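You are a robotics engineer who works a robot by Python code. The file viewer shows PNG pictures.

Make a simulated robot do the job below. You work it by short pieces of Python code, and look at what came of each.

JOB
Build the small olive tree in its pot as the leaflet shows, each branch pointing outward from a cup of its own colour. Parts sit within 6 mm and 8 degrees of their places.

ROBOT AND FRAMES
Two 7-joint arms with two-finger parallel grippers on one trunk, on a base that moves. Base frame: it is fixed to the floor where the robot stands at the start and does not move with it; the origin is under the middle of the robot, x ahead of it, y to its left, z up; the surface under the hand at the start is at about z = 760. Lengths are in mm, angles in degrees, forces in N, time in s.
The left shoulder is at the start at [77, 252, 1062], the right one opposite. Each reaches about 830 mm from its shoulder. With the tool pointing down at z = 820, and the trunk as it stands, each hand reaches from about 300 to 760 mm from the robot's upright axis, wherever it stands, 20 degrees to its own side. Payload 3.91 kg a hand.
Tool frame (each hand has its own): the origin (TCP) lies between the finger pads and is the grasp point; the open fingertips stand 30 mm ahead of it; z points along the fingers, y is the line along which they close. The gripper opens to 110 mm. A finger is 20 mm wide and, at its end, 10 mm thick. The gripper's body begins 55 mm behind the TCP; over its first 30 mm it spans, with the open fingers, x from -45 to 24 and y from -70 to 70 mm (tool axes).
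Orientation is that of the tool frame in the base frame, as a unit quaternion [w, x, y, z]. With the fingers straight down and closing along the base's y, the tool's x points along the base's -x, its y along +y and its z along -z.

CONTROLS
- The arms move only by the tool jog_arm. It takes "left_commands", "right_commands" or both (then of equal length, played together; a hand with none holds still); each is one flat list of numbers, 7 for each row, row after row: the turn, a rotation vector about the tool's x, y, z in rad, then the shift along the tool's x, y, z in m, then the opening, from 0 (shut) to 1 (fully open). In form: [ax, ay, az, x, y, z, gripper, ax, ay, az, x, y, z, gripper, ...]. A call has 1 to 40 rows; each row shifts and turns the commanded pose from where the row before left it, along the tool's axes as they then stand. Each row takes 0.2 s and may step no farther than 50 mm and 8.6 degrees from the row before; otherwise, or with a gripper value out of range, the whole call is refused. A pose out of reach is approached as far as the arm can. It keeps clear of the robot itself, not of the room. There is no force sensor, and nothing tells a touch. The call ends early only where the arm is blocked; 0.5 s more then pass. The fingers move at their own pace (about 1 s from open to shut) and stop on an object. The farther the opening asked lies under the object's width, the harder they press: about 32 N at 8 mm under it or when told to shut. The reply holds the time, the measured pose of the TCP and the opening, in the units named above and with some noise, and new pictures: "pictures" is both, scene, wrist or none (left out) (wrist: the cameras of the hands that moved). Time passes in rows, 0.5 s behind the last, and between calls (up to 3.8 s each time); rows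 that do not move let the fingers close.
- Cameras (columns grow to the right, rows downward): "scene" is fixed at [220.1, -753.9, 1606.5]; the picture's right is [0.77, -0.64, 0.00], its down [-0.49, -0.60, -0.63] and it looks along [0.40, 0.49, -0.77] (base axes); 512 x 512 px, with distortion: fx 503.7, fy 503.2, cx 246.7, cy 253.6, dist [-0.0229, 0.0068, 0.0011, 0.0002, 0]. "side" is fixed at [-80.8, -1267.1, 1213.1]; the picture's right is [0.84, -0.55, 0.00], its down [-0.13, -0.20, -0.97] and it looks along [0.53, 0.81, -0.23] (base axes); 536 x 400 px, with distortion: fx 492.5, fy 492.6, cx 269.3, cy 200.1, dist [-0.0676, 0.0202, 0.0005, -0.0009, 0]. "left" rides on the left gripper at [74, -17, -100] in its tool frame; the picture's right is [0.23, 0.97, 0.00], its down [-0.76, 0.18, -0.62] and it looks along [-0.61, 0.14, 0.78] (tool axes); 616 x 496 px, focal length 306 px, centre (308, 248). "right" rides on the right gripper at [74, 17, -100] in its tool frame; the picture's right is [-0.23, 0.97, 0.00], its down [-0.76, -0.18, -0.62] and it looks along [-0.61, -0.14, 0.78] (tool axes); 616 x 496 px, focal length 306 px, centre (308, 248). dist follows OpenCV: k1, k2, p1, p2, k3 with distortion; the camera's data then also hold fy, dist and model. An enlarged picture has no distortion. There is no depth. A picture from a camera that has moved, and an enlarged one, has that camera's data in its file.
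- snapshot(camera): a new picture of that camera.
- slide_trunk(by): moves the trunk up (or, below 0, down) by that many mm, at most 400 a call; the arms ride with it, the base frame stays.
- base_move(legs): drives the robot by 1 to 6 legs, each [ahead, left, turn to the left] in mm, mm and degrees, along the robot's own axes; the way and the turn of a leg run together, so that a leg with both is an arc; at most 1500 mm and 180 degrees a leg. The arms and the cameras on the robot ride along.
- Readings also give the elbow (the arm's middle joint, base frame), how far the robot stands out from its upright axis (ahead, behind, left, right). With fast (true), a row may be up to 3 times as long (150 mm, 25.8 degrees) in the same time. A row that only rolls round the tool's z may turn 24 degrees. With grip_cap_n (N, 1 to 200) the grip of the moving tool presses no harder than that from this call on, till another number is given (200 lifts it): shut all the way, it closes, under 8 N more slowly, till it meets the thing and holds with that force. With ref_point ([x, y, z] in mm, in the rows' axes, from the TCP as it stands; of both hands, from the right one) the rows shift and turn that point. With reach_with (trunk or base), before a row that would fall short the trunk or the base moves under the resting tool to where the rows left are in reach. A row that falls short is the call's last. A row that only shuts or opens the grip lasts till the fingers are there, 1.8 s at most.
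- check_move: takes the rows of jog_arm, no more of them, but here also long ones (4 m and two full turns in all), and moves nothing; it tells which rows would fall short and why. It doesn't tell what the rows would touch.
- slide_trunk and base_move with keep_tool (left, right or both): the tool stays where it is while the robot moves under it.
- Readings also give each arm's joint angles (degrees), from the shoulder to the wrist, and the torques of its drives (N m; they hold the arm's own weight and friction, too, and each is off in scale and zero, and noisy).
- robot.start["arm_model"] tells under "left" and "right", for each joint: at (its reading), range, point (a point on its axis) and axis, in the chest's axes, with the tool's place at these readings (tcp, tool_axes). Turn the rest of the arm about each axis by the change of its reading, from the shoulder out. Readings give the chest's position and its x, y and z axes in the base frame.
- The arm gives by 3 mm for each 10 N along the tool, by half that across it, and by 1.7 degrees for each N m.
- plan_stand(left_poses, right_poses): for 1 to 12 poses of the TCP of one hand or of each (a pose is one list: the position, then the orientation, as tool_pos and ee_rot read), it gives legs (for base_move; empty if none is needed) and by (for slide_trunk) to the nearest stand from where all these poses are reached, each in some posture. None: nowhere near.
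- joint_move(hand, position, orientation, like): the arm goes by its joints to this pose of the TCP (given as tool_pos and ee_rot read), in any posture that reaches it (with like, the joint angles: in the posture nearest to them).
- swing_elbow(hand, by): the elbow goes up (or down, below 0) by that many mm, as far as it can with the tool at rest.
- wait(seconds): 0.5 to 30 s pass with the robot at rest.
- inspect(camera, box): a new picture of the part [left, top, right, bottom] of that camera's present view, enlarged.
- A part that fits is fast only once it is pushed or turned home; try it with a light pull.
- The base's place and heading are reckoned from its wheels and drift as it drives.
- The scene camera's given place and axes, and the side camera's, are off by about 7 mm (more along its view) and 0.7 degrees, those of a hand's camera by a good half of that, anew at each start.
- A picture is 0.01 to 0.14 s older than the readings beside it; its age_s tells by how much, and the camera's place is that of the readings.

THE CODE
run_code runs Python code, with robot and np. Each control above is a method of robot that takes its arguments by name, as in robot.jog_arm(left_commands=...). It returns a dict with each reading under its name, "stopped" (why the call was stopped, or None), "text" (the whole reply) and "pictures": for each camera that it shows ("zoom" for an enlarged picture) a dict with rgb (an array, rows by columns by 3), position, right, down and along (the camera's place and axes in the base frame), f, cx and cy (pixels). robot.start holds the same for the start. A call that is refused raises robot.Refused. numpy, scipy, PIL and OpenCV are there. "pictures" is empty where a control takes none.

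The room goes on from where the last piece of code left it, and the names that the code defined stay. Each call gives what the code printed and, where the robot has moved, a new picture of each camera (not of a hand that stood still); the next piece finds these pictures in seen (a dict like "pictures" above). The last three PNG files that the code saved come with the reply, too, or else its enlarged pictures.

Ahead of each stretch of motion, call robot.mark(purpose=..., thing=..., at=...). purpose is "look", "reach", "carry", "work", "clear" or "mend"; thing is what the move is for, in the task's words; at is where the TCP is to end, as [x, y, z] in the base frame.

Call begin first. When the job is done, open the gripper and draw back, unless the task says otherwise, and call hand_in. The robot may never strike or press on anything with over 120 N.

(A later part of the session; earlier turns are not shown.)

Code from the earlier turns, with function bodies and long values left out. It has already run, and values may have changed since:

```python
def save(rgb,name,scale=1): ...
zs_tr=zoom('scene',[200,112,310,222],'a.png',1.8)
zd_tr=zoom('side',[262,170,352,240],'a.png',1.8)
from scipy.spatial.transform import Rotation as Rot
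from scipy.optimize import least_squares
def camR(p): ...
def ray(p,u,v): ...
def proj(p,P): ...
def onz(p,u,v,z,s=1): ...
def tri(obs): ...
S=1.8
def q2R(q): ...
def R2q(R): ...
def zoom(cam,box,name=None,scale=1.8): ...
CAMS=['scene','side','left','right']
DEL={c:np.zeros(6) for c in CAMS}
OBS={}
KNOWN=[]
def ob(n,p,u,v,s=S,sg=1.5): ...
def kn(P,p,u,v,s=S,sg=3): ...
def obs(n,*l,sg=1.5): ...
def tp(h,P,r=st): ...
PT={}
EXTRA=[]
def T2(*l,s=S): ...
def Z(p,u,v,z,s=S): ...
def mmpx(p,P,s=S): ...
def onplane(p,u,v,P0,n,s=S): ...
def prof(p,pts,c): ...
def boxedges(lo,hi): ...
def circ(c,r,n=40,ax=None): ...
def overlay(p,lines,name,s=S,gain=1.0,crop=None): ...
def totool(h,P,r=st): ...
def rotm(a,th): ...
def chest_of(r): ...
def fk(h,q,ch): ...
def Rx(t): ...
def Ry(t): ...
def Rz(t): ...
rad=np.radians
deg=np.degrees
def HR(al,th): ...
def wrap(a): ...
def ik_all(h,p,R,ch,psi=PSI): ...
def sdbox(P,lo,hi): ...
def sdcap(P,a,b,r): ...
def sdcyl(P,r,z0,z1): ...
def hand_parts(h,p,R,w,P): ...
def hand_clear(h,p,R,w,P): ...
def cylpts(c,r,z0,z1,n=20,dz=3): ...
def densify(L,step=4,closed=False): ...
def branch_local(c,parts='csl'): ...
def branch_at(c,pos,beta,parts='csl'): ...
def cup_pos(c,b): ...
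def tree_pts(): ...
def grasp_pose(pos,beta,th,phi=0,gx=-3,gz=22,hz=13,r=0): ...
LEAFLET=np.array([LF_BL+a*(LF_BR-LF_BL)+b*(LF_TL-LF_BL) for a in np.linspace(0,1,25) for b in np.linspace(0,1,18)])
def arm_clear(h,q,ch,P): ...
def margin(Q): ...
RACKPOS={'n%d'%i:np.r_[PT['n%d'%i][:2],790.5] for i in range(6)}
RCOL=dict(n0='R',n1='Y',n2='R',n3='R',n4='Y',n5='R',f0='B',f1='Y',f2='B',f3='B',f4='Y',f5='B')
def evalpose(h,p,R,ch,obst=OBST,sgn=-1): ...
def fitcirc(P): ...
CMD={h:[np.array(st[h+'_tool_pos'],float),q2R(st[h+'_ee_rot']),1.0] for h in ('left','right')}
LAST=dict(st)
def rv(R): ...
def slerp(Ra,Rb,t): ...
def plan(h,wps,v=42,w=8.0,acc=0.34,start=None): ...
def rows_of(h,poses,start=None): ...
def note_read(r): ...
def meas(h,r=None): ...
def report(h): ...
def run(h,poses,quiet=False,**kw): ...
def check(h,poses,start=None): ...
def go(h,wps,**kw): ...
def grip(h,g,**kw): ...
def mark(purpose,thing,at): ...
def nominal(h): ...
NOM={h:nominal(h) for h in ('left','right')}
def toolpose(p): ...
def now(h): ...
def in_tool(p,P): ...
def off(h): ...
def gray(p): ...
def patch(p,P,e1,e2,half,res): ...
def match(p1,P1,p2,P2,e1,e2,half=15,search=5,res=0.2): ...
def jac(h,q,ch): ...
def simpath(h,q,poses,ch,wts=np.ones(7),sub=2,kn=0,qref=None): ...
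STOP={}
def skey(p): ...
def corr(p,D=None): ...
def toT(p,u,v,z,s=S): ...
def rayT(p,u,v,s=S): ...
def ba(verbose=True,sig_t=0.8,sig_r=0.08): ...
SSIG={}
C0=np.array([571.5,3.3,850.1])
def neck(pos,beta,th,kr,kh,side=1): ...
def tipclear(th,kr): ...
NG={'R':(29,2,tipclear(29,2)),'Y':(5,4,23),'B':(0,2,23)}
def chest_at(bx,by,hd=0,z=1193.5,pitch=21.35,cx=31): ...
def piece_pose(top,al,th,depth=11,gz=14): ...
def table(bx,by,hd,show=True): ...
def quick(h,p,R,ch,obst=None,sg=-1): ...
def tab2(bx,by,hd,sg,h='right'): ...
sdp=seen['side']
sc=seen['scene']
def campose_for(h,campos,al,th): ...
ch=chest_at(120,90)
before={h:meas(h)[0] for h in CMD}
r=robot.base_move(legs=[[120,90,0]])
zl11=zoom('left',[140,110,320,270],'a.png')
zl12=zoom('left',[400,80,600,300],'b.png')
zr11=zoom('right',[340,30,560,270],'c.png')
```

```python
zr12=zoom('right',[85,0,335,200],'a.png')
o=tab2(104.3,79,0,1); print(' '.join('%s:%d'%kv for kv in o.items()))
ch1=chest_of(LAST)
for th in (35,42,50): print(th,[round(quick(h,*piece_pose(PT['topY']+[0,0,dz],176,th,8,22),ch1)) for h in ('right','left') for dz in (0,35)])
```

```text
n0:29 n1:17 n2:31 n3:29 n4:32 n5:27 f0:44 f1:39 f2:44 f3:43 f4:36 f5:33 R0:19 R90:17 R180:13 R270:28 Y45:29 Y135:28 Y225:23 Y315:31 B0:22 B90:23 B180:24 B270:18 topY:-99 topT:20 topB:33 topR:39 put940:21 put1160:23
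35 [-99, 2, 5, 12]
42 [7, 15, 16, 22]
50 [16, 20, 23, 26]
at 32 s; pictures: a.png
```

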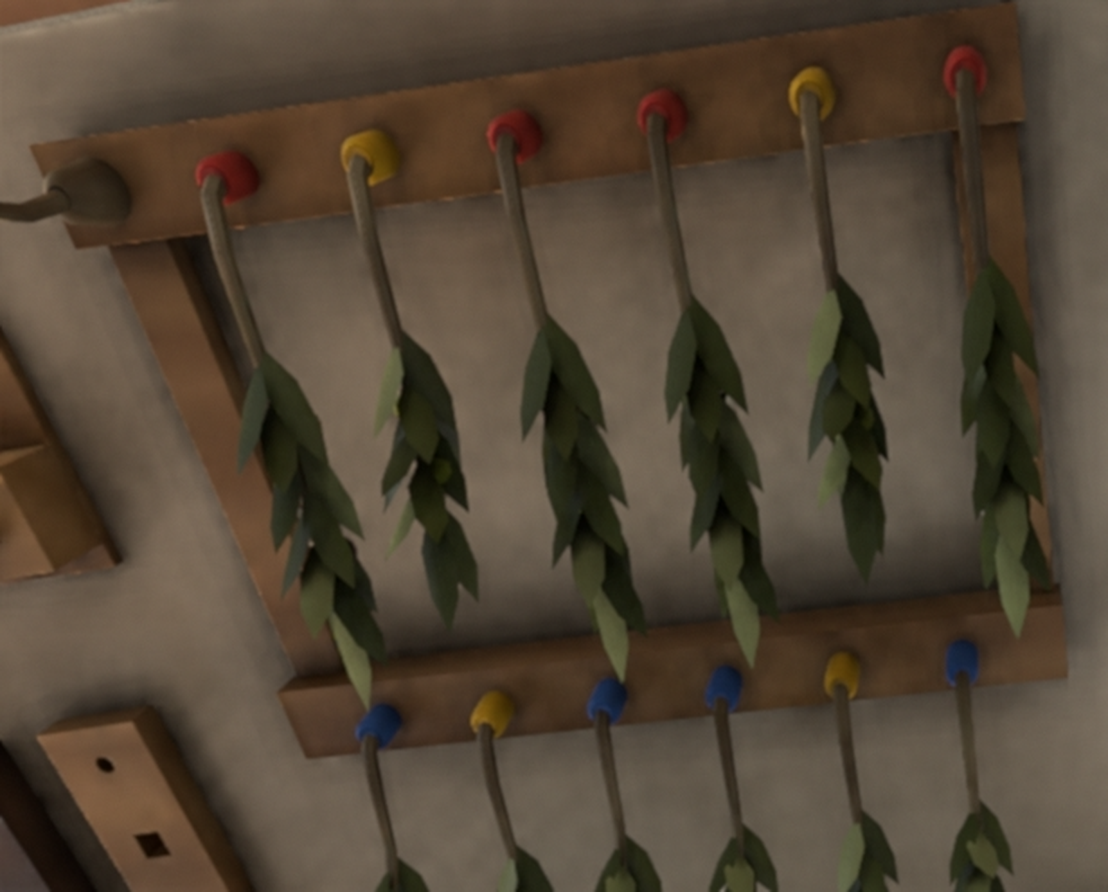

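```python
EP0=set(STOP.keys()); G0=np.zeros(3); NK0=len(KNOWN)
def ba(verbose=True,sig_t=0.8,sig_r=0.08,stops=False):
    global G0
    names=[n for n in OBS if len(OBS[n])>=2]
    X0=np.array([PT[n] if n in PT else tri([(corr(p),u,v,1) for p,u,v,_ in OBS[n]])[0] for n in names])
    rec=[(i,None,p,u,v,sg,0) for i,n in enumerate(names) for p,u,v,sg in OBS[n]]+[(-1,P,p,u,v,sg,j<NK0) for j,(P,p,u,v,sg) in enumerate(KNOWN)]
    keys=sorted({skey(x[2]) for x in rec if x[0]>=0 and skey(x[2])}); nk=len(keys)
    pi=np.array([x[0] for x in rec]); PK=np.array([x[1] if x[0]<0 else np.zeros(3) for x in rec]); ci=np.array([CAMS.index(x[2]['cam']) for x in rec])
    si=np.array([keys.index(skey(x[2])) if (x[0]>=0 and skey(x[2])) else nk for x in rec])
    fw=np.array([x[0]>=0 and skey(x[2]) in EP0 for x in rec]); bw=np.array([x[0]<0 and bool(x[6]) and skey(x[2]) is None for x in rec])
    RR=np.array([camR(x[2]) for x in rec]); PO=np.array([x[2]['position'] for x in rec],float)
    xy=[];wt=[]
    for x in rec:
        d=camR(x[2])@ray(x[2],x[3],x[4])[1]; xy.append(d[:2]/d[2]); wt.append(x[2]['f']/x[5])
    xy=np.array(xy);wt=np.array(wt)
    sig=np.array([[.5]*3+[7,7,10],[.5]*3+[7,7,10],[.3]*3+[3,3,3],[.3]*3+[3,3,3]])
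    ssig=np.array([SSIG.get(k,[sig_r]*3+[sig_t]*3) for k in keys])
    def un(x): return x[:24].reshape(4,6),x[24:27],x[27:27+6*nk].reshape(nk,6),x[27+6*nk:].reshape(-1,3)
    def res(x):
        D,g,Sx,X=un(x); S1=np.r_[Sx,np.zeros((1,6))]
        dR=Rot.from_rotvec(rad(D[:,:3])).as_matrix()[ci]; sR=Rot.from_rotvec(rad(S1[:,:3])).as_matrix()[si]
        pos=PO+np.einsum('nji,nj->ni',RR,D[ci,3:])+S1[si,3:]; P=np.where(pi[:,None]>=0,X[pi],PK)
        Rg=Rz(rad(g[0])); t=np.array([g[1],g[2],0]); P[fw]=P[fw]@Rg.T+t; P[bw]=(P[bw]-t)@Rg
        q=np.einsum('nji,nj->ni',dR,np.einsum('nij,nj->ni',RR,np.einsum('nji,nj->ni',sR,P-pos)))
        e=(q[:,:2]/q[:,2:]-xy)*wt[:,None]; PP=dict(zip(names,X))
        return np.concatenate([e.ravel(),(D/sig).ravel(),g/[1,5,5],(Sx/ssig).ravel()]+[np.atleast_1d(f(PP)) for f in EXTRA])
    x0=np.r_[np.concatenate([DEL[c] for c in CAMS]),G0,np.concatenate([STOP.get(k,np.zeros(6)) for k in keys]),X0.ravel()]
    s=least_squares(res,x0); s=least_squares(res,s.x,loss='soft_l1',f_scale=2.0)
    D,G0,Sx,X=un(s.x); DEL.update({c:D[i].copy() for i,c in enumerate(CAMS)}); PT.update(dict(zip(names,X))); STOP.update({k:Sx[i].copy() for i,k in enumerate(keys)})
    r=res(s.x); sd=np.sqrt(np.diag(np.linalg.inv(s.jac.T@s.jac)))
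    if verbose:
        print('rms',np.sqrt(np.mean(r[:2*len(rec)]**2)).round(2),'drift',G0.round(2))
        for i,c in enumerate(CAMS): print(c,DEL[c].round(2),'+-',sd[6*i:6*i+6].round(2))
        for k in keys:
            if stops and k not in EP0: print('  stop',k[0],np.array(k[1:]),STOP[k].round(2))
        for x,e in zip(rec,r[:2*len(rec)].reshape(-1,2)):
            if np.abs(e).max()>2.6: print('  big',names[x[0]] if x[0]>=0 else 'known',x[2]['cam'],round(x[3]*S),round(x[4]*S),e.round(1))
    return dict(zip(names,sd[27+6*nk:].reshape(-1,3)))
obs('pot',(zl11,578,466),(zr11,644,264),sg=1.2); obs('kNear',(zl11,258,527),(zr11,695,158),sg=2); obs('kFar',(zl11,820,601),(zr11,667,392),sg=2)
obs('topY',(zl12,821,337)); obs('topT',(zl12,598,627)); obs('topB',(zl12,435,841),(zr11,457,784)); obs('topR',(zr11,314,801))
obs('cB90',(zl12,456,715),(zr11,497,753)); obs('cB0',(zl12,488,801)); obs('cB180',(zr11,449,718)); obs('cB270',(zr11,396,764))
obs('cR180',(zr11,306,735)); obs('cR270',(zr11,256,777)); obs('cR90',(zr11,356,769))
obs('cY135',(zl12,741,185),(zs_tr,106,165),(zd_tr,168,252)); obs('cY225',(zl12,625,357),(zs_tr,181,235),(zd_tr,228,275)); obs('cY315',(zl12,771,397),(zs_tr,297,184))
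obs('k1',(zr12,30,147)); obs('k2',(zr12,76,249)); obs('k3',(zr12,1014,2)); obs('k4',(zr12,1025,122)); obs('k5',(zr12,1067,678),(zr11,92,456)); obs('k7',(zr12,306,758)); obs('k8',(zr12,278,692))
for n,uv in dict(n0=(965,71),n1=(812,94),n2=(662,115),n3=(514,135),n4=(370,156),n5=(227,176),f0=(962,662),f1=(842,675),f2=(723,688),f3=(607,701),f4=(492,714),f5=(379,725)).items(): ob(n,zr12,*uv,sg=2)
sd=ba(stops=True)
for n in ('pot','kFar','kNear','k1b','k1','k3','k5','k7','topY','topT','topB','topR','n0','n5','f0','f5'): print(n,PT[n].round(2),sd[n].round(2))
for a in (135,225,315): d=PT['cY%d'%a]-PT['topY']; print(a,d.round(2),np.hypot(*d[:2]).round(2),deg(np.arctan2(d[1],d[0])).round(1))
for nm,cs,z in [('T',[(568,636),(593,606),(630,615),(603,648)],859.3),('Y',[(782,354),(819,306),(861,321),(823,367)],859.3)]:
    P=np.array([Z(zl12,u,v,z) for u,v in cs]); d=np.roll(P,-1,0)-P; print(nm,np.linalg.norm(d,axis=1),deg(np.arctan2(d[:,1],d[:,0])))
P=np.array([Z(zl12,u,v,835.7) for u,v in [(720,180),(759,162),(762,189),(724,207)]]); d=np.roll(P,-1,0)-P; print('cup',np.linalg.norm(d,axis=1),deg(np.arctan2(d[:,1],d[:,0])))
P=np.array([Z(zl11,u,v,850.1) for u,v in [(545,432),(613,443),(612,501),(546,491)]]); d=np.roll(P,-1,0)-P; print('pot',np.linalg.norm(d,axis=1),deg(np.arctan2(d[:,1],d[:,0])))
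```

```text
rms 0.64 drift [ 0.01 -1.    0.02]
scene [ 0.71 -0.45  0.53 10.67 -3.39 18.15] +- [0.12 0.11 0.12 2.12 2.09 1.94]
side [ 0.06 -0.57  0.33  1.92  2.87  1.02] +- [0.09 0.1  0.11 2.63 2.16 2.94]
left [-0.02  0.19  0.08 -4.36 -0.63  3.15] +- [0.14 0.13 0.1  0.4  0.4  0.47]
right [ 0.14 -0.03 -0.05 -0.25  0.72  2.36] +- [0.11 0.11 0.1  0.45 0.46 0.62]
  stop left [ 621.  158. 1116.] [-0.05 -0.03 -0.03 -0.19 -0.28  0.42]
  stop right [ 400. -222. 1371.] [ 0.07 -0.02  0.    0.    0.3  -0.18]
  big pot side 428 375 [ 3.1 -0.5]
  big knobA scene 209 492 [-2.7 -0.1]
  big cR270 right 256 777 [0.1 2.8]
  big kNear side 301 286 [-3.1  0.4]
pot [572.64   3.32 849.74] [0.81 0.85 0.68]
kFar [616.77   4.11 881.6 ] [0.81 0.84 0.68]
kNear [529.5    3.43 881.91] [0.84 0.89 0.72]
k1b [ 357.65 -560.78  761.19] [1.45 1.44 1.18]
k1 [ 357.95 -560.33  790.19] [1.42 1.42 1.1 ]
k3 [ 396.78 -215.27  790.91] [0.99 1.03 0.95]
k5 [ 626.32 -241.03  788.91] [1.13 1.   1.19]
k7 [ 585.89 -586.65  789.98] [1.46 1.49 1.3 ]
topY [841.46  84.55 858.73] [1.16 0.96 1.07]
topT [835.6    5.08 858.57] [1.11 0.97 1.01]
topB [829.69 -74.24 858.88] [1.08 0.97 0.97]
topR [ 823.98 -153.75  858.78] [1.12 1.02 1.  ]
n0 [ 410.72 -235.43  799.83] [1.05 1.09 1.32]
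n5 [ 381.69 -492.91  800.27] [1.34 1.35 1.23]
f0 [ 605.92 -283.59  798.88] [1.46 1.15 2.2 ]
f5 [ 576.44 -541.11  799.32] [1.45 1.46 1.37]
135 [-18.74  21.77 -23.88] 28.72 130.7
225 [-22.02 -19.07 -23.76] 29.13 -139.1
315 [ 18.57 -22.37 -23.48] 29.08 -50.3
T [ 9.78  10.781 10.8   11.131] [ 82.282  -5.269 -95.883 169.431]
Y [11.112 11.138 10.884 10.862] [ 84.871  -7.512 -96.544 173.647]
cup [7.771 6.51  7.682 6.675] [  38.607  -50.418 -140.176  130.339]
pot [11.446 11.365 11.375 11.449] [ -0.759 -88.808 179.649  91.535]
at 32 s; pictures: none, as the robot has not moved
```

```python
C0=np.r_[PT['pot'][:2],849.8]; TREE=tree_pts(); TS=TREE[::25]
def simshow(h,poses,obst=None,every=4):
    ch=chest_of(LAST); Q,e=simpath(h,LAST[h+'_joint angles'],poses,ch)
    for i in list(range(0,len(Q)-1,every))+[len(Q)-1]:
        print(i,Q[i].round(0),'elbow',fk(h,Q[i],ch)[2][3].round(0),'err',e[i].round(1),'' if obst is None else round(arm_clear(h,Q[i],ch,obst)))
    return Q
pT,RT=piece_pose(np.r_[PT['topT'][:2],859],176,35,8.7,22)
preT=pT-45*RT[:,2]
psR=plan('right',[dict(p=preT-70*RT[:,2],R=RT,g=0.5,b=60),dict(p=preT)])
cp=C0+[440*np.cos(rad(105)),440*np.sin(rad(105)),0]; cp[2]=1150
pL,RL=campose_for('left',cp,105,52)
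psL=plan('left',[dict(p=pL,R=RL,g=1.0)])
simshow('right',psR); check('right',psR); simshow('left',psL); check('left',psL)
pP,RP=piece_pose(C0+[0,0,100],180,35,8.7,22)
allR=psR+plan('right',[dict(p=pT),dict(p=pT+[0,0,60],b=10),dict(p=pP+[0,0,50],R=RP),dict(p=pP)],start=psR[-1]); simshow('right',allR,every=5); check('right',allR)
```

```text
0 [ 13. 134.  33. 109. 137. -91.  36.] elbow [ 216. -399. 1425.] err [0. 0.] 
4 [ -1. 144.  34. 112. 129. -67.  46.] elbow [ 284. -354. 1436.] err [0. 0.] 
8 [-37. 147.  61. 105.  92. -67.  71.] elbow [ 411. -334. 1328.] err [0. 0.] 
12 [-58. 147.  70. 100.  63. -66.  81.] elbow [ 446. -330. 1233.] err [84.2  1.3] 
16 [-66. 147.  71.  93.  55. -60.  80.] elbow [ 450. -330. 1191.] err [131.4   2. ] 
right hand would fall short: row 11, 12, 13, 14, 15, 16 (row 11: joint 1, 2 at its end (1 is at the shoulder); short by 34.0 mm and 2.0 degrees; the last pose is in reach with the trunk moved by -50.0 mm; with reach_with the robot looks for a place from which the rows are in reach)
0 [  98.    8.  -66.   79.   72. -107.  -28.] elbow [ 481.  349. 1121.] err [0. 0.] 
4 [ 86.  34. -45. 111.  85. -99. -17.] elbow [ 422.  501. 1083.] err [0. 0.] 
8 [ 63.  59. -15. 125. 108. -81. -21.] elbow [ 292.  614. 1075.] err [0. 0.] 
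9 [ 61.  61. -12. 125. 109. -80. -21.] elbow [ 284.  618. 1076.] err [0. 0.] 
every row is in reach
0 [ 13. 134.  33. 109. 137. -91.  36.] elbow [ 216. -399. 1425.] err [0. 0.] 
5 [ -7. 146.  37. 111. 123. -62.  51.] elbow [ 313. -343. 1427.] err [0. 0.] 
10 [-55. 147.  76. 101.  73. -73.  75.] elbow [ 444. -330. 1247.] err [26.1  0.4] 
15 [-65. 147.  70.  94.  56. -60.  81.] elbow [ 449. -330. 1198.] err [130.6   1.8] 
20 [-66. 147.  75.  91.  56. -62.  76.] elbow [ 450. -330. 1192.] err [128.    1.9] 
25 [-66. 147.  81. 118.  53. -81.  92.] elbow [ 450. -329. 1196.] err [34.8  0.5] 
29 [-66. 147.  74. 128.  48. -83. 102.] elbow [ 450. -330. 1192.] err [33.3  0.4] 
right hand would fall short: row 11, 12, 13, 14, 15, 16, 19, 20 (row 11: joint 1, 2 at its end (1 is at the shoulder); short by 34.0 mm and 2.0 degrees; another posture of the arm reaches the last pose; with reach_with the robot looks for a place from which the rows are in reach)
at 32 s; pictures: scene, side
```

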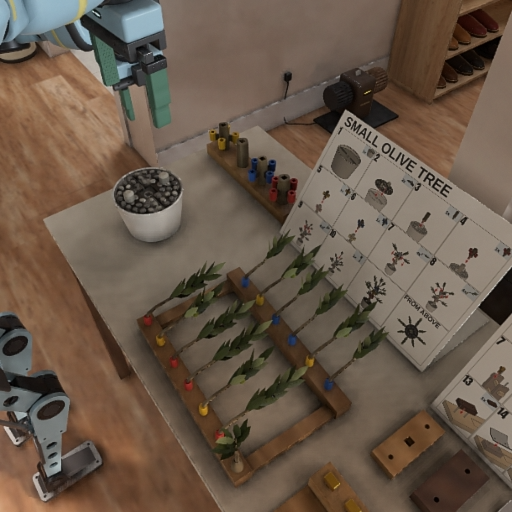

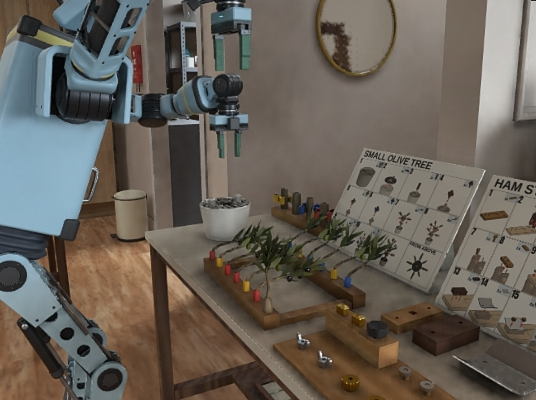

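```python
for n in RACKPOS: RACKPOS[n]=np.r_[PT[n][:2],790.2]
a=np.array([RACKPOS['n%d'%i] for i in range(6)]); b=np.array([RACKPOS['f%d'%i] for i in range(6)])
print(np.diff(a,axis=0)[:,:2].round(1).tolist(),np.diff(b,axis=0)[:,:2].round(1).tolist(),(b-a)[:,:2].round(1).tolist())
SPR=np.array([374.8,-544.5,790.2])
SPRIGPTS=np.concatenate([cylpts(SPR,10,790,818,10,7),cylpts(SPR,4,818,905,6,7),cylpts(SPR,30,880,885,12),cylpts(SPR,40,905,915,12,10),cylpts(SPR,20,935,950,8,15)])
def turn_path(p0,p1,al0,al1,th0,th1,n=4):
    return [dict(p=p0+(p1-p0)*t,R=HR(al0+(al1-al0)*t,th0+(th1-th0)*t)) for t in np.linspace(0,1,n+1)[1:]]
def hand_of(c,pos,beta,side=1): return neck(pos,beta,*NG[c],side)
def carry_wps(c,pos,b1,cup,zc,out=55,lift=22,side=1,b0=-6.4,via=None):
    """b1 is unwrapped final direction"""
    f=lambda P,b:dict(zip('pR',hand_of(c,P,b,side)))
    pre=cup+[out*np.cos(rad(b1)),out*np.sin(rad(b1)),lift]
    A=np.r_[pos[:2],pos[2]+135]; B=np.r_[pre[:2],max(zc,pre[2]+25)]
    W=[dict(f(pos+[0,0,30],b0),b=0,v=25),dict(f(A,b0),b=45)]
    mid=(A+B)/2 if via is None else np.array(via,float); mid[2]=max(mid[2],B[2]-15) if via is None else mid[2]
    W+=[dict(f(mid,(b0+b1)/2),b=90),dict(f(B,b1),b=45),dict(f(pre,b1),b=22),dict(f(cup+[0,0,lift],b1))]
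    return W
def world_pts(inrack,placed):
    P=[branch_at(RCOL[n],RACKPOS[n],-6.4)[::4] for n in inrack]+[branch_at(c,cup_pos(c,b),b)[::4] for c,b in placed]+[TREE[::5],LEAFLET,SPRIGPTS,cylpts(C0,76,800,882,24,20)]
    return np.concatenate(P)
from scipy.spatial import cKDTree
def audit(h,q0,poses,P,held=None,w=8,ch=None):
    ch=ch or ch1; Q,e=simpath(h,q0,poses,ch); T=cKDTree(P); out=[]
    for q,(p,R,g) in zip(Q,poses):
        hc=min(v.min() for v in hand_parts(h,p,R,max(w,g*110),P).values()); ac=arm_clear(h,q,ch,P)
        bc=T.query(held@R.T+p)[0].min() if held is not None else 99
        out.append((hc,ac,bc))
    return Q,e,np.array(out)
def held_pts(c,side=1):
    p,R=hand_of(c,np.zeros(3),0,side); return (np.r_[branch_local(c)[::3],cylpts((0,0),4,-18,0,4,6)]-p)@R
for sg in (1,-1):
    Q,E,W,ps=ik_all('right',preT,RT,ch1,np.arange(20,160,15.)); k=(Q[:,5]*sg>0)&(Q[:,1]<90); print(sg); print(np.c_[ps,Q,E][k].round(0))
def job_sim(q,seq,al=180,verbose=True):
    inr=list(RACKPOS); placed=[]; cur=(*piece_pose(C0+[0,0,280],180,35,8.7,22),0.4); cur=(cur[0]-60*cur[1][:,2],cur[1],.4); th=35
    Qs,e=simpath('right',q,plan('right',[dict(p=cur[0],R=cur[1])],start=(preT,RT,.4)),ch1); q=Qs[-1]
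    for n,b1,side,zc in seq:
        c=RCOL[n]; pg,Rg=hand_of(c,RACKPOS[n],-6.4,side); pre=pg-50*Rg[:,2]; al1=-6.4+(0 if side==1 else 180); th1=NG[c][0]*side
        top=cur[0]+[0,0,0]; 
        W=turn_path(cur[0],pre+[0,0,90],al,al1,th,th1)+[dict(p=pre),dict(p=pg)]
        ps=plan('right',W,start=cur); Qs,e=simpath('right',q,ps,ch1); q=Qs[-1]; e1=e.max(0); qpick=q.copy()
        inr.remove(n); ps=plan('right',carry_wps(c,RACKPOS[n],b1,cup_pos(c,b1),zc,side=side),start=(pg,Rg,0))
        Qs,e,cl=audit('right',q,ps,world_pts(inr,placed),held_pts(c,side)); q=Qs[-1]
        print(n,c,b1,'err',e1.round(0),e.max(0).round(0),'clear',cl[:-4].min(0).round(0),'arm end',cl[-1,1].round(0),'qpick',qpick.round(0),'q',q.round(0),'elb',fk('right',q,ch1)[2][3].round(0),len(ps))
        placed.append((c,b1)); p,R,_=ps[-1]; cur=(p-60*R[:,2],R,.2); al=b1+(0 if side==1 else 180); th=th1
Q,E,W,ps=ik_all('right',preT,RT,ch1,np.array([85.])); q0=Q[(Q[:,5]>0)&(Q[:,1]<90)][0]
job_sim(q0,[('n0',0,1,1000),('n2',90,1,1170),('n3',180,1,1000),('n5',-90,1,1000),('f1',45,1,1170),('n1',135,1,1170),('f4',-45,1,1100),('n4',225,-1,1100),('f0',90,1,1200),('f2',0,1,1200),('f3',180,1,1200),('f5',-90,1,1200)])
```

```text
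[[-5.8, -51.5], [-5.8, -51.5], [-6.0, -51.5], [-5.8, -51.5], [-5.7, -51.4]] [[-5.8, -51.4], [-6.4, -51.9], [-5.9, -51.1], [-5.6, -51.5], [-5.8, -51.6]] [[195.2, -48.2], [195.2, -48.1], [194.5, -48.5], [194.6, -48.0], [194.9, -48.0], [194.7, -48.2]]
1
[[  50.   81.    6.  -56.   62. -157.   75. -131.  452. -181. 1034.]
 [  65.   88.    9.  -70.   62. -146.   71. -123.  465. -197. 1064.]
 [  80.   95.   11.  -85.   62. -136.   66. -117.  475. -204. 1097.]
 [  95.  103.   10.  -99.   62. -126.   60. -111.  483. -203. 1132.]
 [ 110.  110.    8. -113.   62. -116.   53. -106.  488. -193. 1167.]
 [ 125.  116.    5. -127.   62. -106.   46. -102.  489. -175. 1198.]
 [ 140.  122.   -1. -140.   62.  -95.   38. -100.  486. -150. 1224.]]
-1
[[  20.   71.   -5.  -30.   62.    1.  -78.   33.  424. -128.  994.]
 [  35.   76.    1.  -43.   62.   12.  -78.   41.  438. -157. 1010.]
 [  50.   81.    6.  -56.   62.   23.  -75.   49.  452. -181. 1034.]
 [  65.   88.    9.  -70.   62.   34.  -71.   57.  465. -197. 1064.]
 [  80.   95.   11.  -85.   62.   44.  -66.   63.  475. -204. 1097.]
 [  95.  103.   10.  -99.   62.   54.  -60.   69.  483. -203. 1132.]
 [ 110.  110.    8. -113.   62.   64.  -53.   74.  488. -193. 1167.]
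 [ 125.  116.    5. -127.   62.   74.  -46.   78.  489. -175. 1198.]
 [ 140.  122.   -1. -140.   62.   85.  -38.   80.  486. -150. 1224.]]
n0 R 0 err [0. 0.] [51.  4.] clear [13. 74. 12.] arm end 23.0 qpick [ 105.   60. -116.  109.  -79.   79.   51.] q [ 115.  -15. -146.    8.  -23.  115.   22.] elb [ 472.  -69. 1185.] 17
n2 R 90 err [220.   3.] [239.   3.] clear [ 14. -10.  12.] arm end 62.0 qpick [  96.   30. -147.   22.  -36.   88.  -11.] q [ 136.   -5. -119.   80.  -66.   94.  -16.] elb [ 460. -116. 1309.] 26
n3 R 180 err [0. 0.] [0. 0.] clear [14. 76. 12.] arm end 87.0 qpick [ 129.   70. -147.   99.  -74.   75.   25.] q [ 139.   23. -114.  130. -107.   73.  -70.] elb [ 441. -280. 1322.] 32
n5 R -90 err [0. 0.] [0. 0.] clear [-5. 55.  8.] arm end 89.0 qpick [ 129.   76. -147.   85.  -75.   80.    8.] q [ 145.   39. -132.  109.  -47.   43.  133.] elb [ 394. -364. 1321.] 19
f1 Y 45 err [0. 0.] [0. 0.] clear [24. 68. 12.] arm end 120.0 qpick [ 120.   50. -133.   80.  -73.   60.   28.] q [ 140.   11. -112.   82.  -58.   85.   17.] elb [ 451. -211. 1336.] 22
n1 Y 135 err [0. 0.] [0. 0.] clear [ 68. 104.  32.] arm end 124.0 qpick [ 133.   72. -147.  126. -103.   60.   60.] q [ 138.   18. -102.  102.  -70.   85.  -55.] elb [ 448. -249. 1327.] 28
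f4 Y -45 err [0. 0.] [0. 0.] clear [ 24. 102.  12.] arm end 123.0 qpick [ 114.   59. -128.   61.  -69.   65.    2.] q [ 144.   23. -117.   90.  -55.   78.  101.] elb [ 428. -281. 1346.] 20
n4 Y 225 err [0. 0.] [292.  12.] clear [12. 60. 58.] arm end 35.0 qpick [ 129.   96. -134.  111. -100.   71. -156.] q [101. -23.  49.  66. 121. 115. -73.] elb [ 468.  -64. 1148.] 38
f0 B 90 err [560.  16.] [556.  20.] clear [29. -8. 16.] arm end 92.0 qpick [106.  15.   2. 144.   1. 115. 172.] q [123.  14. -73.  87. -79. 110. -14.] elb [ 475. -228. 1262.] 23
f2 B 0 err [0. 0.] [0. 0.] clear [ 32. 108.  12.] arm end 119.0 qpick [ 90.  64. -87.  82. -97.  73.  26.] q [126.  19. -80.  81. -78. 107.  66.] elb [ 467. -251. 1277.] 21
f3 B 180 err [0. 0.] [0. 0.] clear [ 50. 102.  52.] arm end 122.0 qpick [ 93.  66. -91.  76. -93.  71.  17.] q [123.  23. -71. 101. -75. 110. -98.] elb [ 465. -276. 1258.] 33
f5 B -90 err [0. 0.] [0. 0.] clear [103.  91.  74.] arm end 131.0 qpick [ 95.  66. -95.  58. -85.  69.  -3.] q [137.  29. -92.  95. -67.  98. 158.] elb [ 432. -307. 1316.] 23
at 32 s; pictures: none, as the robot has not moved
```

```python
pj=pT-105*RT[:,2]
Q,E,W,ps=ik_all('right',pj,RT,ch1,np.array([85.])); qj=Q[(Q[:,5]<0)&(Q[:,1]<90)][0]; print(pj,qj.round(0))
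q0=np.array(LAST['right_joint angles'])
for t in np.linspace(0,1,9):
    p,R,J,_=fk('right',q0+(qj-q0)*t,ch1); print(p.round(0),R[:,2].round(2),'elbow',J[3].round(0))
mark('clear','pot',pL)
r=run('left',psL)
```

```text
[762.938  10.16  954.332] [101.  16. -88.  76.  48. -73.  71.]
[ 473. -240. 1270.] [-0. -0. -1.] elbow [ 213. -401. 1424.]
[ 491. -353. 1246.] [ 0.16  0.11 -0.98] elbow [ 174. -459. 1359.]
[ 506. -432. 1177.] [ 0.24  0.19 -0.95] elbow [ 163. -495. 1276.]
[ 536. -453. 1082.] [ 0.26  0.26 -0.93] elbow [ 185. -506. 1192.]
[ 585. -414.  991.] [ 0.24  0.3  -0.93] elbow [ 235. -491. 1122.]
[ 643. -328.  929.] [ 0.21  0.28 -0.94] elbow [ 304. -452. 1078.]
[ 696. -216.  904.] [ 0.23  0.2  -0.95] elbow [ 377. -392. 1067.]
[ 736. -100.  915.] [ 0.35  0.07 -0.93] elbow [ 439. -318. 1088.]
[763.  10. 954.] [ 0.57 -0.04 -0.82] elbow [ 478. -235. 1131.]
left t 34.8 pos [ 505.8  312.  1146.6] err [-1.778 -0.603  0.274] rot [-0.217  0.005  0.082] fk [-1.929 -0.574  0.424] grip 108.3 
   q [67.4, 69.5, -23.3, 125.7, 114.7, -70.5, -24.8] elbow [264.9, 639.5, 1117.0] tq [7.35, 7.19, 4.43, 1.19, 0.46, 0.8, -0.28] stopped None
at 35 s; pictures: scene, left, side
```

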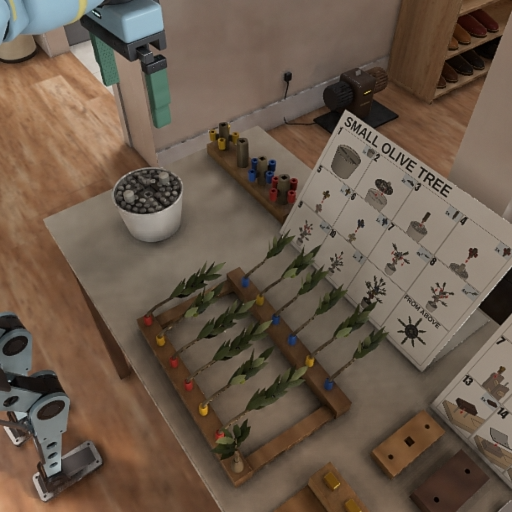

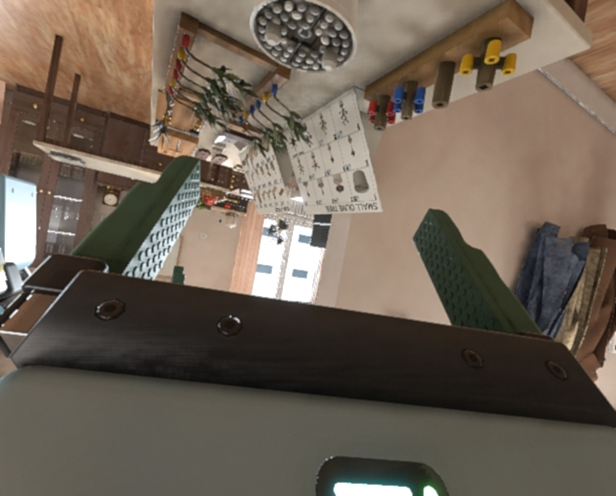

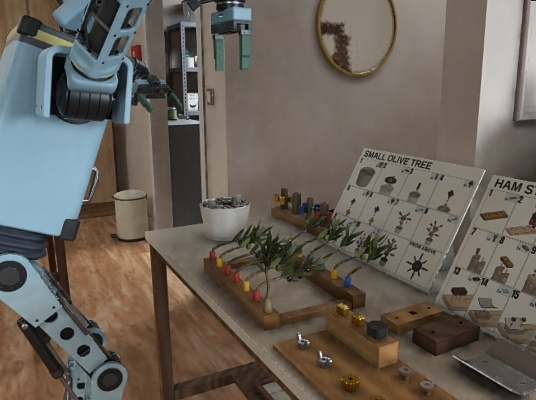

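```python
pj=pT-215*RT[:,2]+[0,-15,15]
Q,E,W,ps=ik_all('right',pj,RT,ch1,np.array([85.])); qj=Q[(Q[:,5]<0)&(Q[:,1]<90)][0]; print(pj,qj.round(0))
for t in np.linspace(0,1,9):
    p,R,J,_=fk('right',q0+(qj-q0)*t,ch1); print(p.round(0),R[:,2].round(2),'elbow',J[3].round(0))
mark('reach','plain trunk piece',pT)
r=robot.joint_move(hand='right',position=[float(x) for x in pj],orientation=R2q(RT),like=[float(x) for x in qj]); note_read(r)
CMD['right']=[pj,RT,1.0]; report('right')
ps=plan('right',[dict(p=pT-90*RT[:,2],b=50,g=0.5),dict(p=pT-42*RT[:,2],g=0.45)])
simshow('right',ps); t=check('right',ps)
if 'every row' in t: r=run('right',ps)
zr20=zoom('right',[170,30,450,270],'a.png')
```

```text
[ 699.998   -0.439 1059.439] [110.  23. -84.  96.  55. -88.  76.]
[ 473. -240. 1270.] [-0. -0. -1.] elbow [ 213. -401. 1424.]
[ 477. -341. 1249.] [ 0.13  0.08 -0.99] elbow [ 170. -456. 1364.]
[ 484. -406. 1192.] [ 0.2   0.17 -0.97] elbow [ 157. -492. 1287.]
[ 511. -420. 1119.] [ 0.22  0.24 -0.95] elbow [ 177. -506. 1208.]
[ 556. -382. 1054.] [ 0.21  0.29 -0.94] elbow [ 227. -497. 1145.]
[ 610. -304. 1015.] [ 0.2   0.28 -0.94] elbow [ 296. -466. 1108.]
[ 656. -204. 1007.] [ 0.24  0.2  -0.95] elbow [ 369. -415. 1104.]
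[ 687.  -98. 1025.] [ 0.36  0.08 -0.93] elbow [ 433. -350. 1132.]
[ 700.   -0. 1060.] [ 0.57 -0.04 -0.82] elbow [ 473. -276. 1183.]
right t 40.3 pos [ 701.2   -0.1 1059.3] err [ 1.202  0.339 -0.139] rot [-0.132  0.057  0.231] fk [ 1.192  0.073 -0.04 ] grip 110.1 
   q [107.4, 22.7, -79.9, 95.9, 53.4, -89.8, 73.8] elbow [472.0, -273.1, 1169.4] tq [18.79, 0.09, 8.73, -0.11, -0.55, 0.37, 0.04] stopped None
0 [107.  23. -80.  96.  53. -89.  74.] elbow [ 474. -273. 1167.] err [0. 0.] 
4 [ 99.  15. -85.  75.  46. -74.  69.] elbow [ 478. -233. 1118.] err [0. 0.] 
7 [ 96.  11. -86.  62.  45. -65.  64.] elbow [ 477. -204. 1100.] err [0. 0.] 
every row is in reach
right t 42.4 pos [798.6   7.4 904.8] err [-0.385 -0.24   2.074] rot [-0.172  0.058 -0.022] fk [-1.47   0.671  0.641] grip 49.6 
   q [95.4, 10.3, -85.5, 60.9, 44.6, -65.4, 63.2] elbow [474.1, -203.5, 1101.1] tq [21.62, -0.08, 7.1, 1.5, -0.5, 0.41, 0.13] stopped None
at 42 s; pictures: scene, right, side, a.png
```

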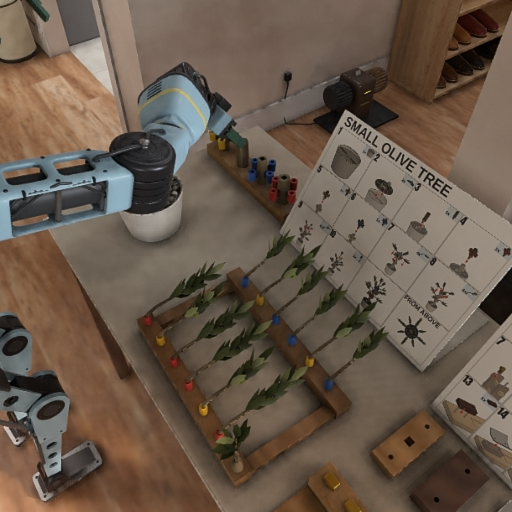

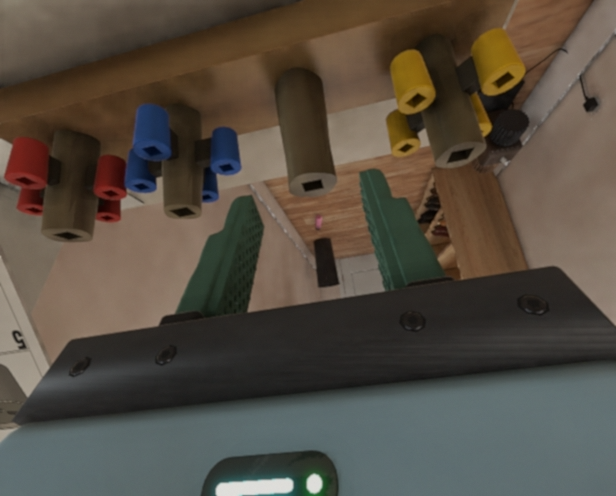

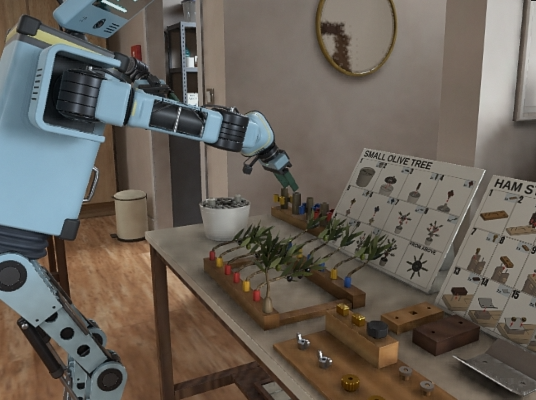

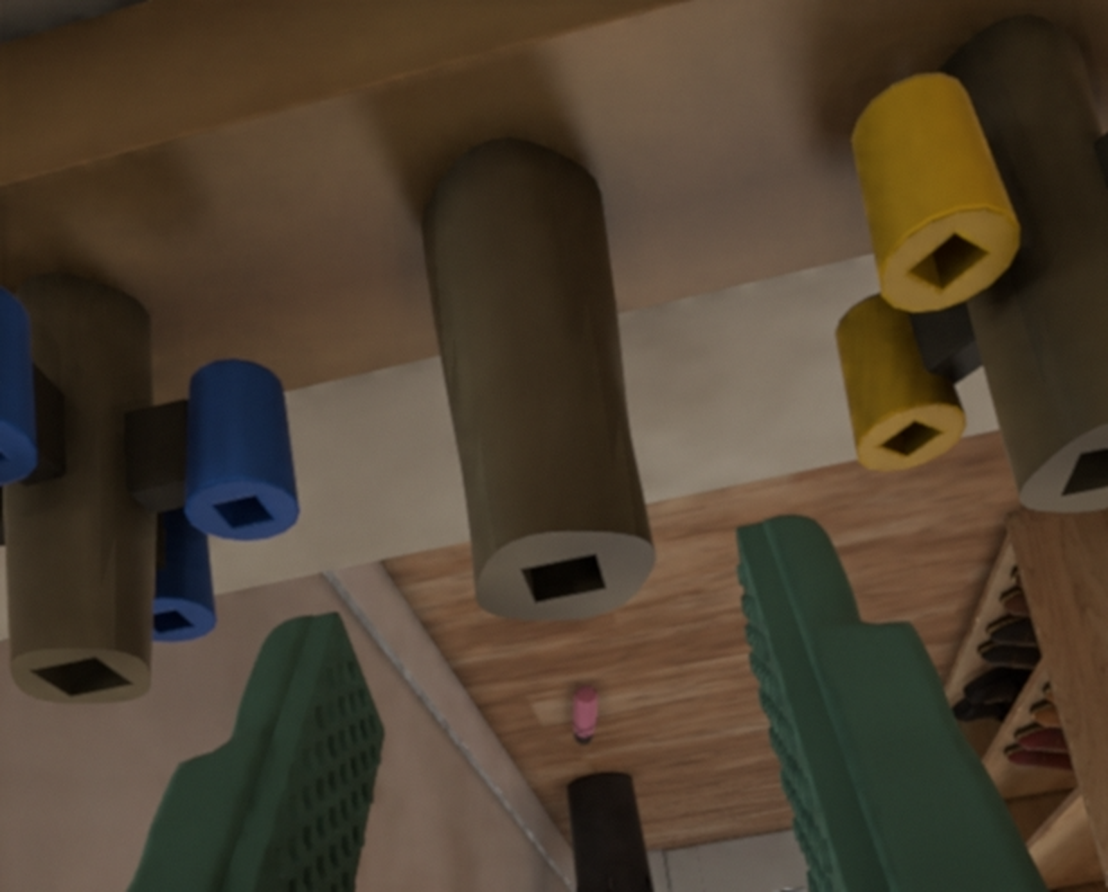

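```python
zl20=zoom('left',[240,0,380,113],'a.png'); zl21=zoom('left',[360,20,530,150],'b.png'); zr21=zoom('right',[0,90,220,260],'c.png')
```

```text
at 42 s; pictures: a.png, b.png, c.png
```

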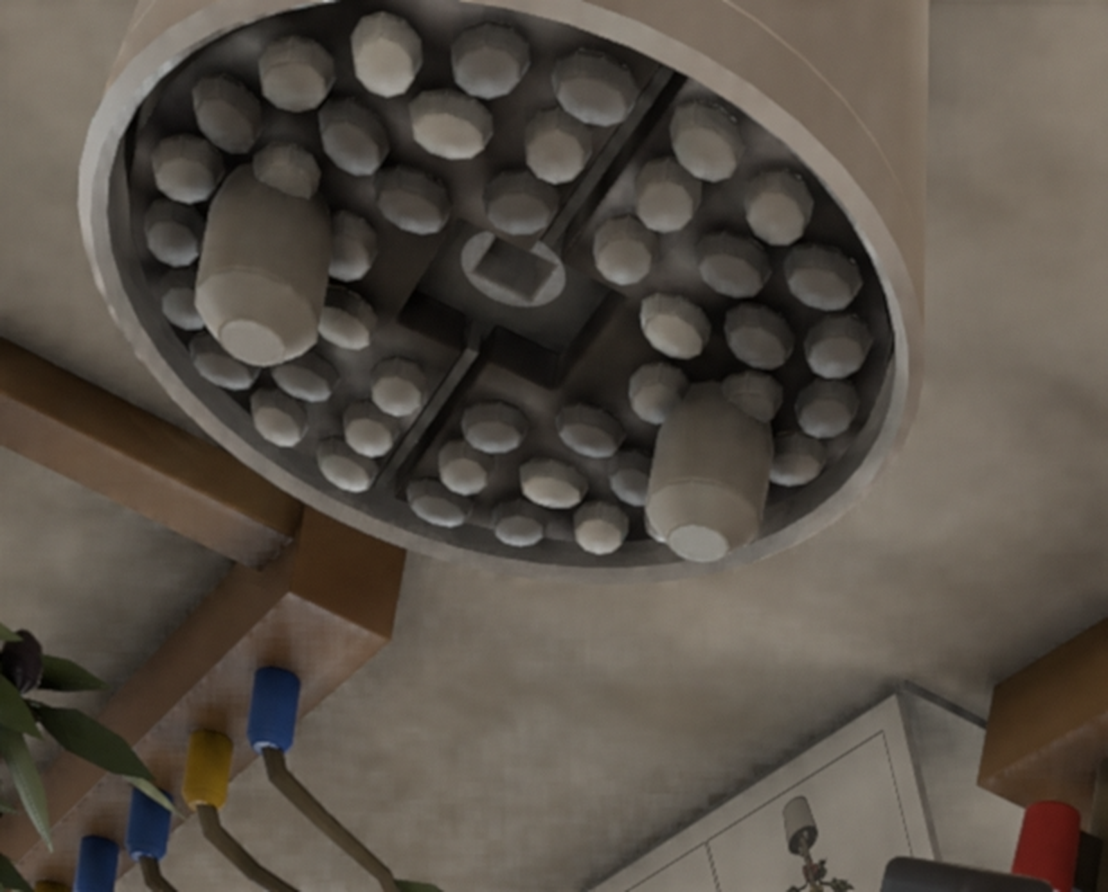

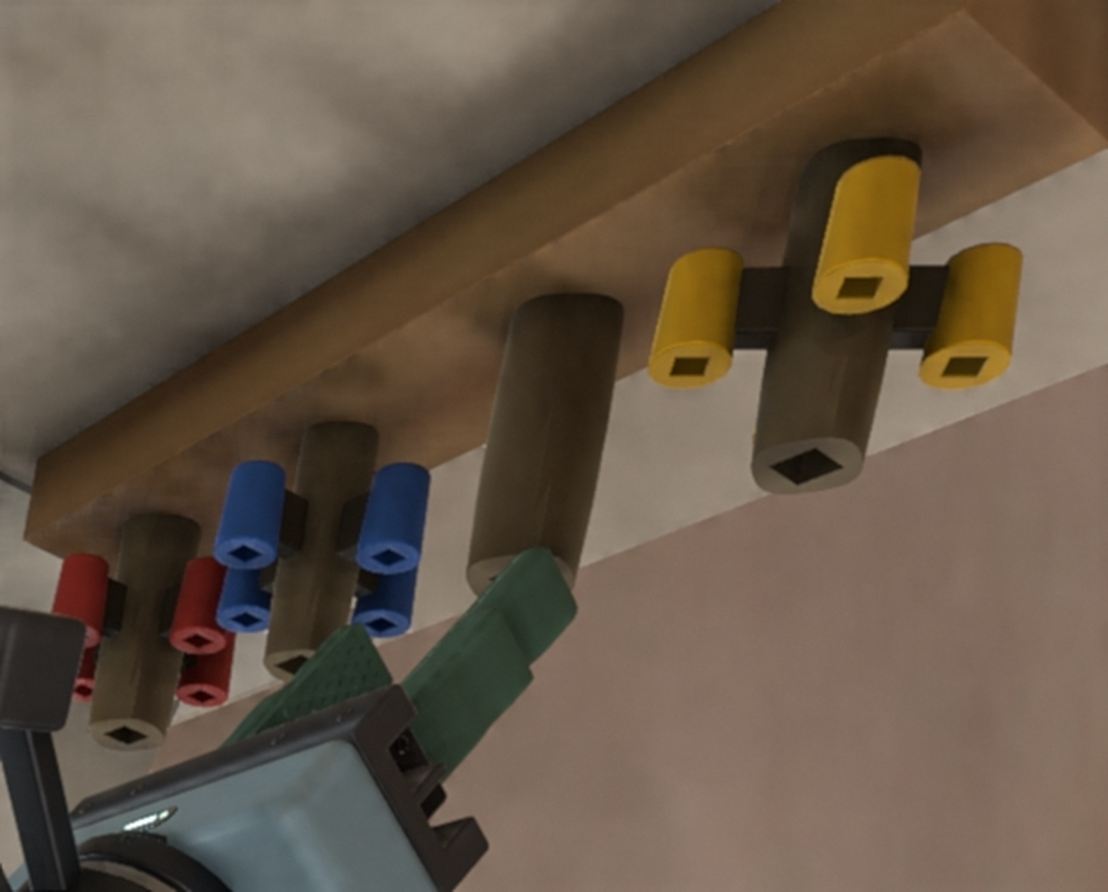

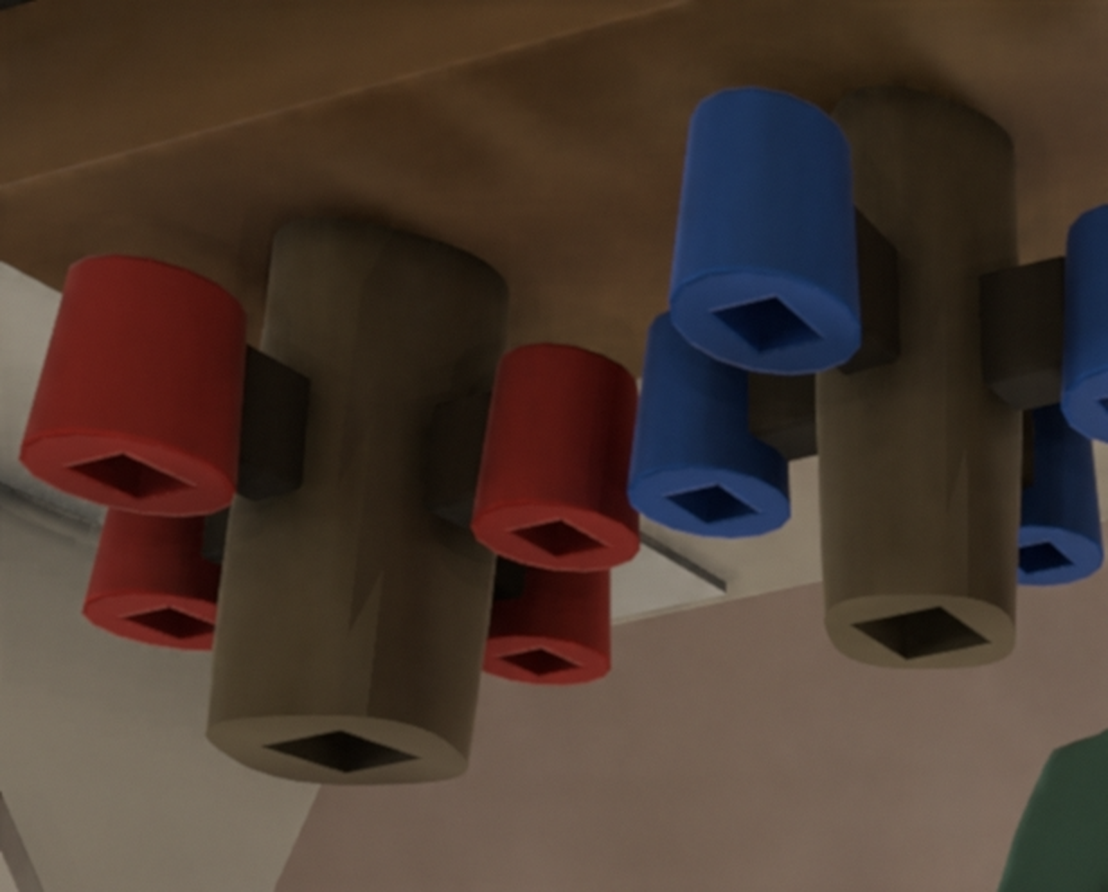

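```python
obs('topT',(zr20,563,579)); obs('topB',(zr20,80,677),(zr21,922,633)); obs('topR',(zr21,343,751),(zl21,126,736)); obs('topY',(zl21,807,466))
obs('cB90',(zr20,243,511),(zl21,389,556)); obs('cB0',(zr20,171,621),(zl21,382,624)); obs('cB180',(zr21,767,324),(zl21,246,553)); obs('cB270',(zr21,713,504),(zl21,243,620))
obs('cR180',(zr21,132,476)); obs('cR270',(zr21,172,623)); obs('cR90',(zr21,558,538),(zl21,198,640)); obs('cR0',(zr21,540,661),(zl21,202,695))
obs('cY225',(zr20,950,261),(zl21,689,367)); obs('cY315',(zr20,912,438)); obs('cY135',(zl21,860,288)); obs('cY45',(zl21,963,366),(zl12,897,231))
obs('pot',(zl20,514,268)); obs('kNear',(zl20,252,344),sg=2); obs('kFar',(zl20,698,543),sg=2); obs('k5',(zl20,390,640)); obs('k6',(zl20,289,592)); obs('f0',(zl20,273,709),sg=2); obs('f1',(zl20,208,770),sg=2)
kn(in_tool(zr20,[10,24.8,30]),zr20,737,528,sg=4); kn(in_tool(zr20,[10,-24.8,30]),zr20,338,613,sg=4); kn(in_tool(zr20,[-10,-24.8,30]),zr20,384,733,sg=4)
sd=ba(stops=True)
for n in ('pot','topY','topT','topB','topR','k1','k3','k5','k7'): print(n,PT[n].round(2),sd[n].round(2))
def inT(p,P):
    """world point in the tool frame at picture p, using that stop's fitted pose"""
    t,R=toolpose(p); s=STOP.get(skey(p),np.zeros(6)); R=Rot.from_rotvec(rad(s[:3])).as_matrix()@R
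    return (np.array(P)-(t+s[3:]))@R
def truetool(p):
    t,R=toolpose(p); s=STOP.get(skey(p),np.zeros(6)); return t+s[3:],Rot.from_rotvec(rad(s[:3])).as_matrix()@R
print('true-cmd',truetool(zr20)[0]-CMD['right'][0],'top in tool',inT(zr20,PT['topT']))
P=np.array([Z(zr20,u,v,PT['topT'][2]) for u,v in [(521,569),(597,555),(606,588),(532,602)]]); d=np.roll(P,-1,0)-P; print(np.linalg.norm(d,axis=1),deg(np.arctan2(d[:,1],d[:,0])))
```

```text
rms 0.66 drift [ 0.03 -1.89 -0.63]
scene [ 0.81 -0.48  0.51 11.57 -2.52 18.44] +- [0.1  0.1  0.09 1.93 1.89 1.56]
side [ 0.14 -0.6   0.32  3.15  4.45  1.18] +- [0.08 0.08 0.09 2.1  1.9  2.37]
left [ 0.07  0.34  0.11 -4.77 -0.36  3.03] +- [0.1  0.09 0.08 0.3  0.32 0.44]
right [ 0.1   0.01 -0.09 -0.31  0.55  2.3 ] +- [0.1  0.09 0.08 0.35 0.35 0.53]
  stop left [ 457.  427. 1149.] [ 0.03 -0.01  0.04  0.11  0.41 -0.11]
  stop left [ 621.  158. 1116.] [-0.03 -0.04 -0.02  0.16 -0.13  0.55]
  stop right [ 400. -222. 1371.] [ 0.11 -0.05 -0.01  0.38  0.5  -0.17]
  stop right [683.  34. 943.] [-0.06  0.03 -0.01 -1.01 -0.81  0.05]
  big pot side 428 375 [ 3.1 -0.2]
  big knobA scene 209 492 [-2.7 -0.1]
  big cR270 right 256 777 [-0.1  2.7]
  big kFar right 716 419 [2.6 2.2]
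  big kNear side 301 286 [-3.1  0. ]
pot [573.52   3.96 849.76] [0.59 0.66 0.5 ]
topY [842.41  85.34 859.2 ] [0.79 0.65 0.67]
topT [836.51   5.58 859.16] [0.79 0.66 0.66]
topB [830.58 -73.64 859.18] [0.77 0.7  0.64]
topR [ 824.98 -153.11  858.94] [0.78 0.76 0.67]
k1 [ 359.02 -560.1   789.53] [1.11 1.14 1.  ]
k3 [ 397.71 -214.79  790.6 ] [0.78 0.88 0.85]
k5 [ 627.35 -240.35  788.61] [0.8  0.81 0.84]
k7 [ 587.11 -586.31  789.49] [1.17 1.2  1.18]
true-cmd [-0.504 -0.084  0.535] top in tool [-5.982  0.765 57.949]
[11.383 10.592 11.769 10.775] [ 83.198  -4.662 -95.872 173.256]
at 42 s; pictures: none, as the robot has not moved
```

```python
p,R=CMD['right'][0].copy(),CMD['right'][1]
ps=plan('right',[dict(p=p+R@[-1.0,0.8,43.1],R=HR(175.6,35),g=0.38)],v=25)
r=run('right',ps+[(ps[-1][0],ps[-1][1],0)])
zr22=zoom('right',[170,30,450,270],'a.png')
```

```text
right t 44.3 pos [825.8   8.2 867.4] err [ 1.281  1.544 -0.594] rot [-0.134  0.311 -0.092] fk [-0.647  2.046 -0.489] grip 27.2 
   q [93.0, 3.1, -84.8, 43.9, 45.2, -57.7, 56.8] elbow [474.1, -162.8, 1086.7] tq [21.51, -0.33, 5.62, 1.33, -0.41, 0.41, 0.08] stopped None
at 44 s; pictures: scene, right, side, a.png
```

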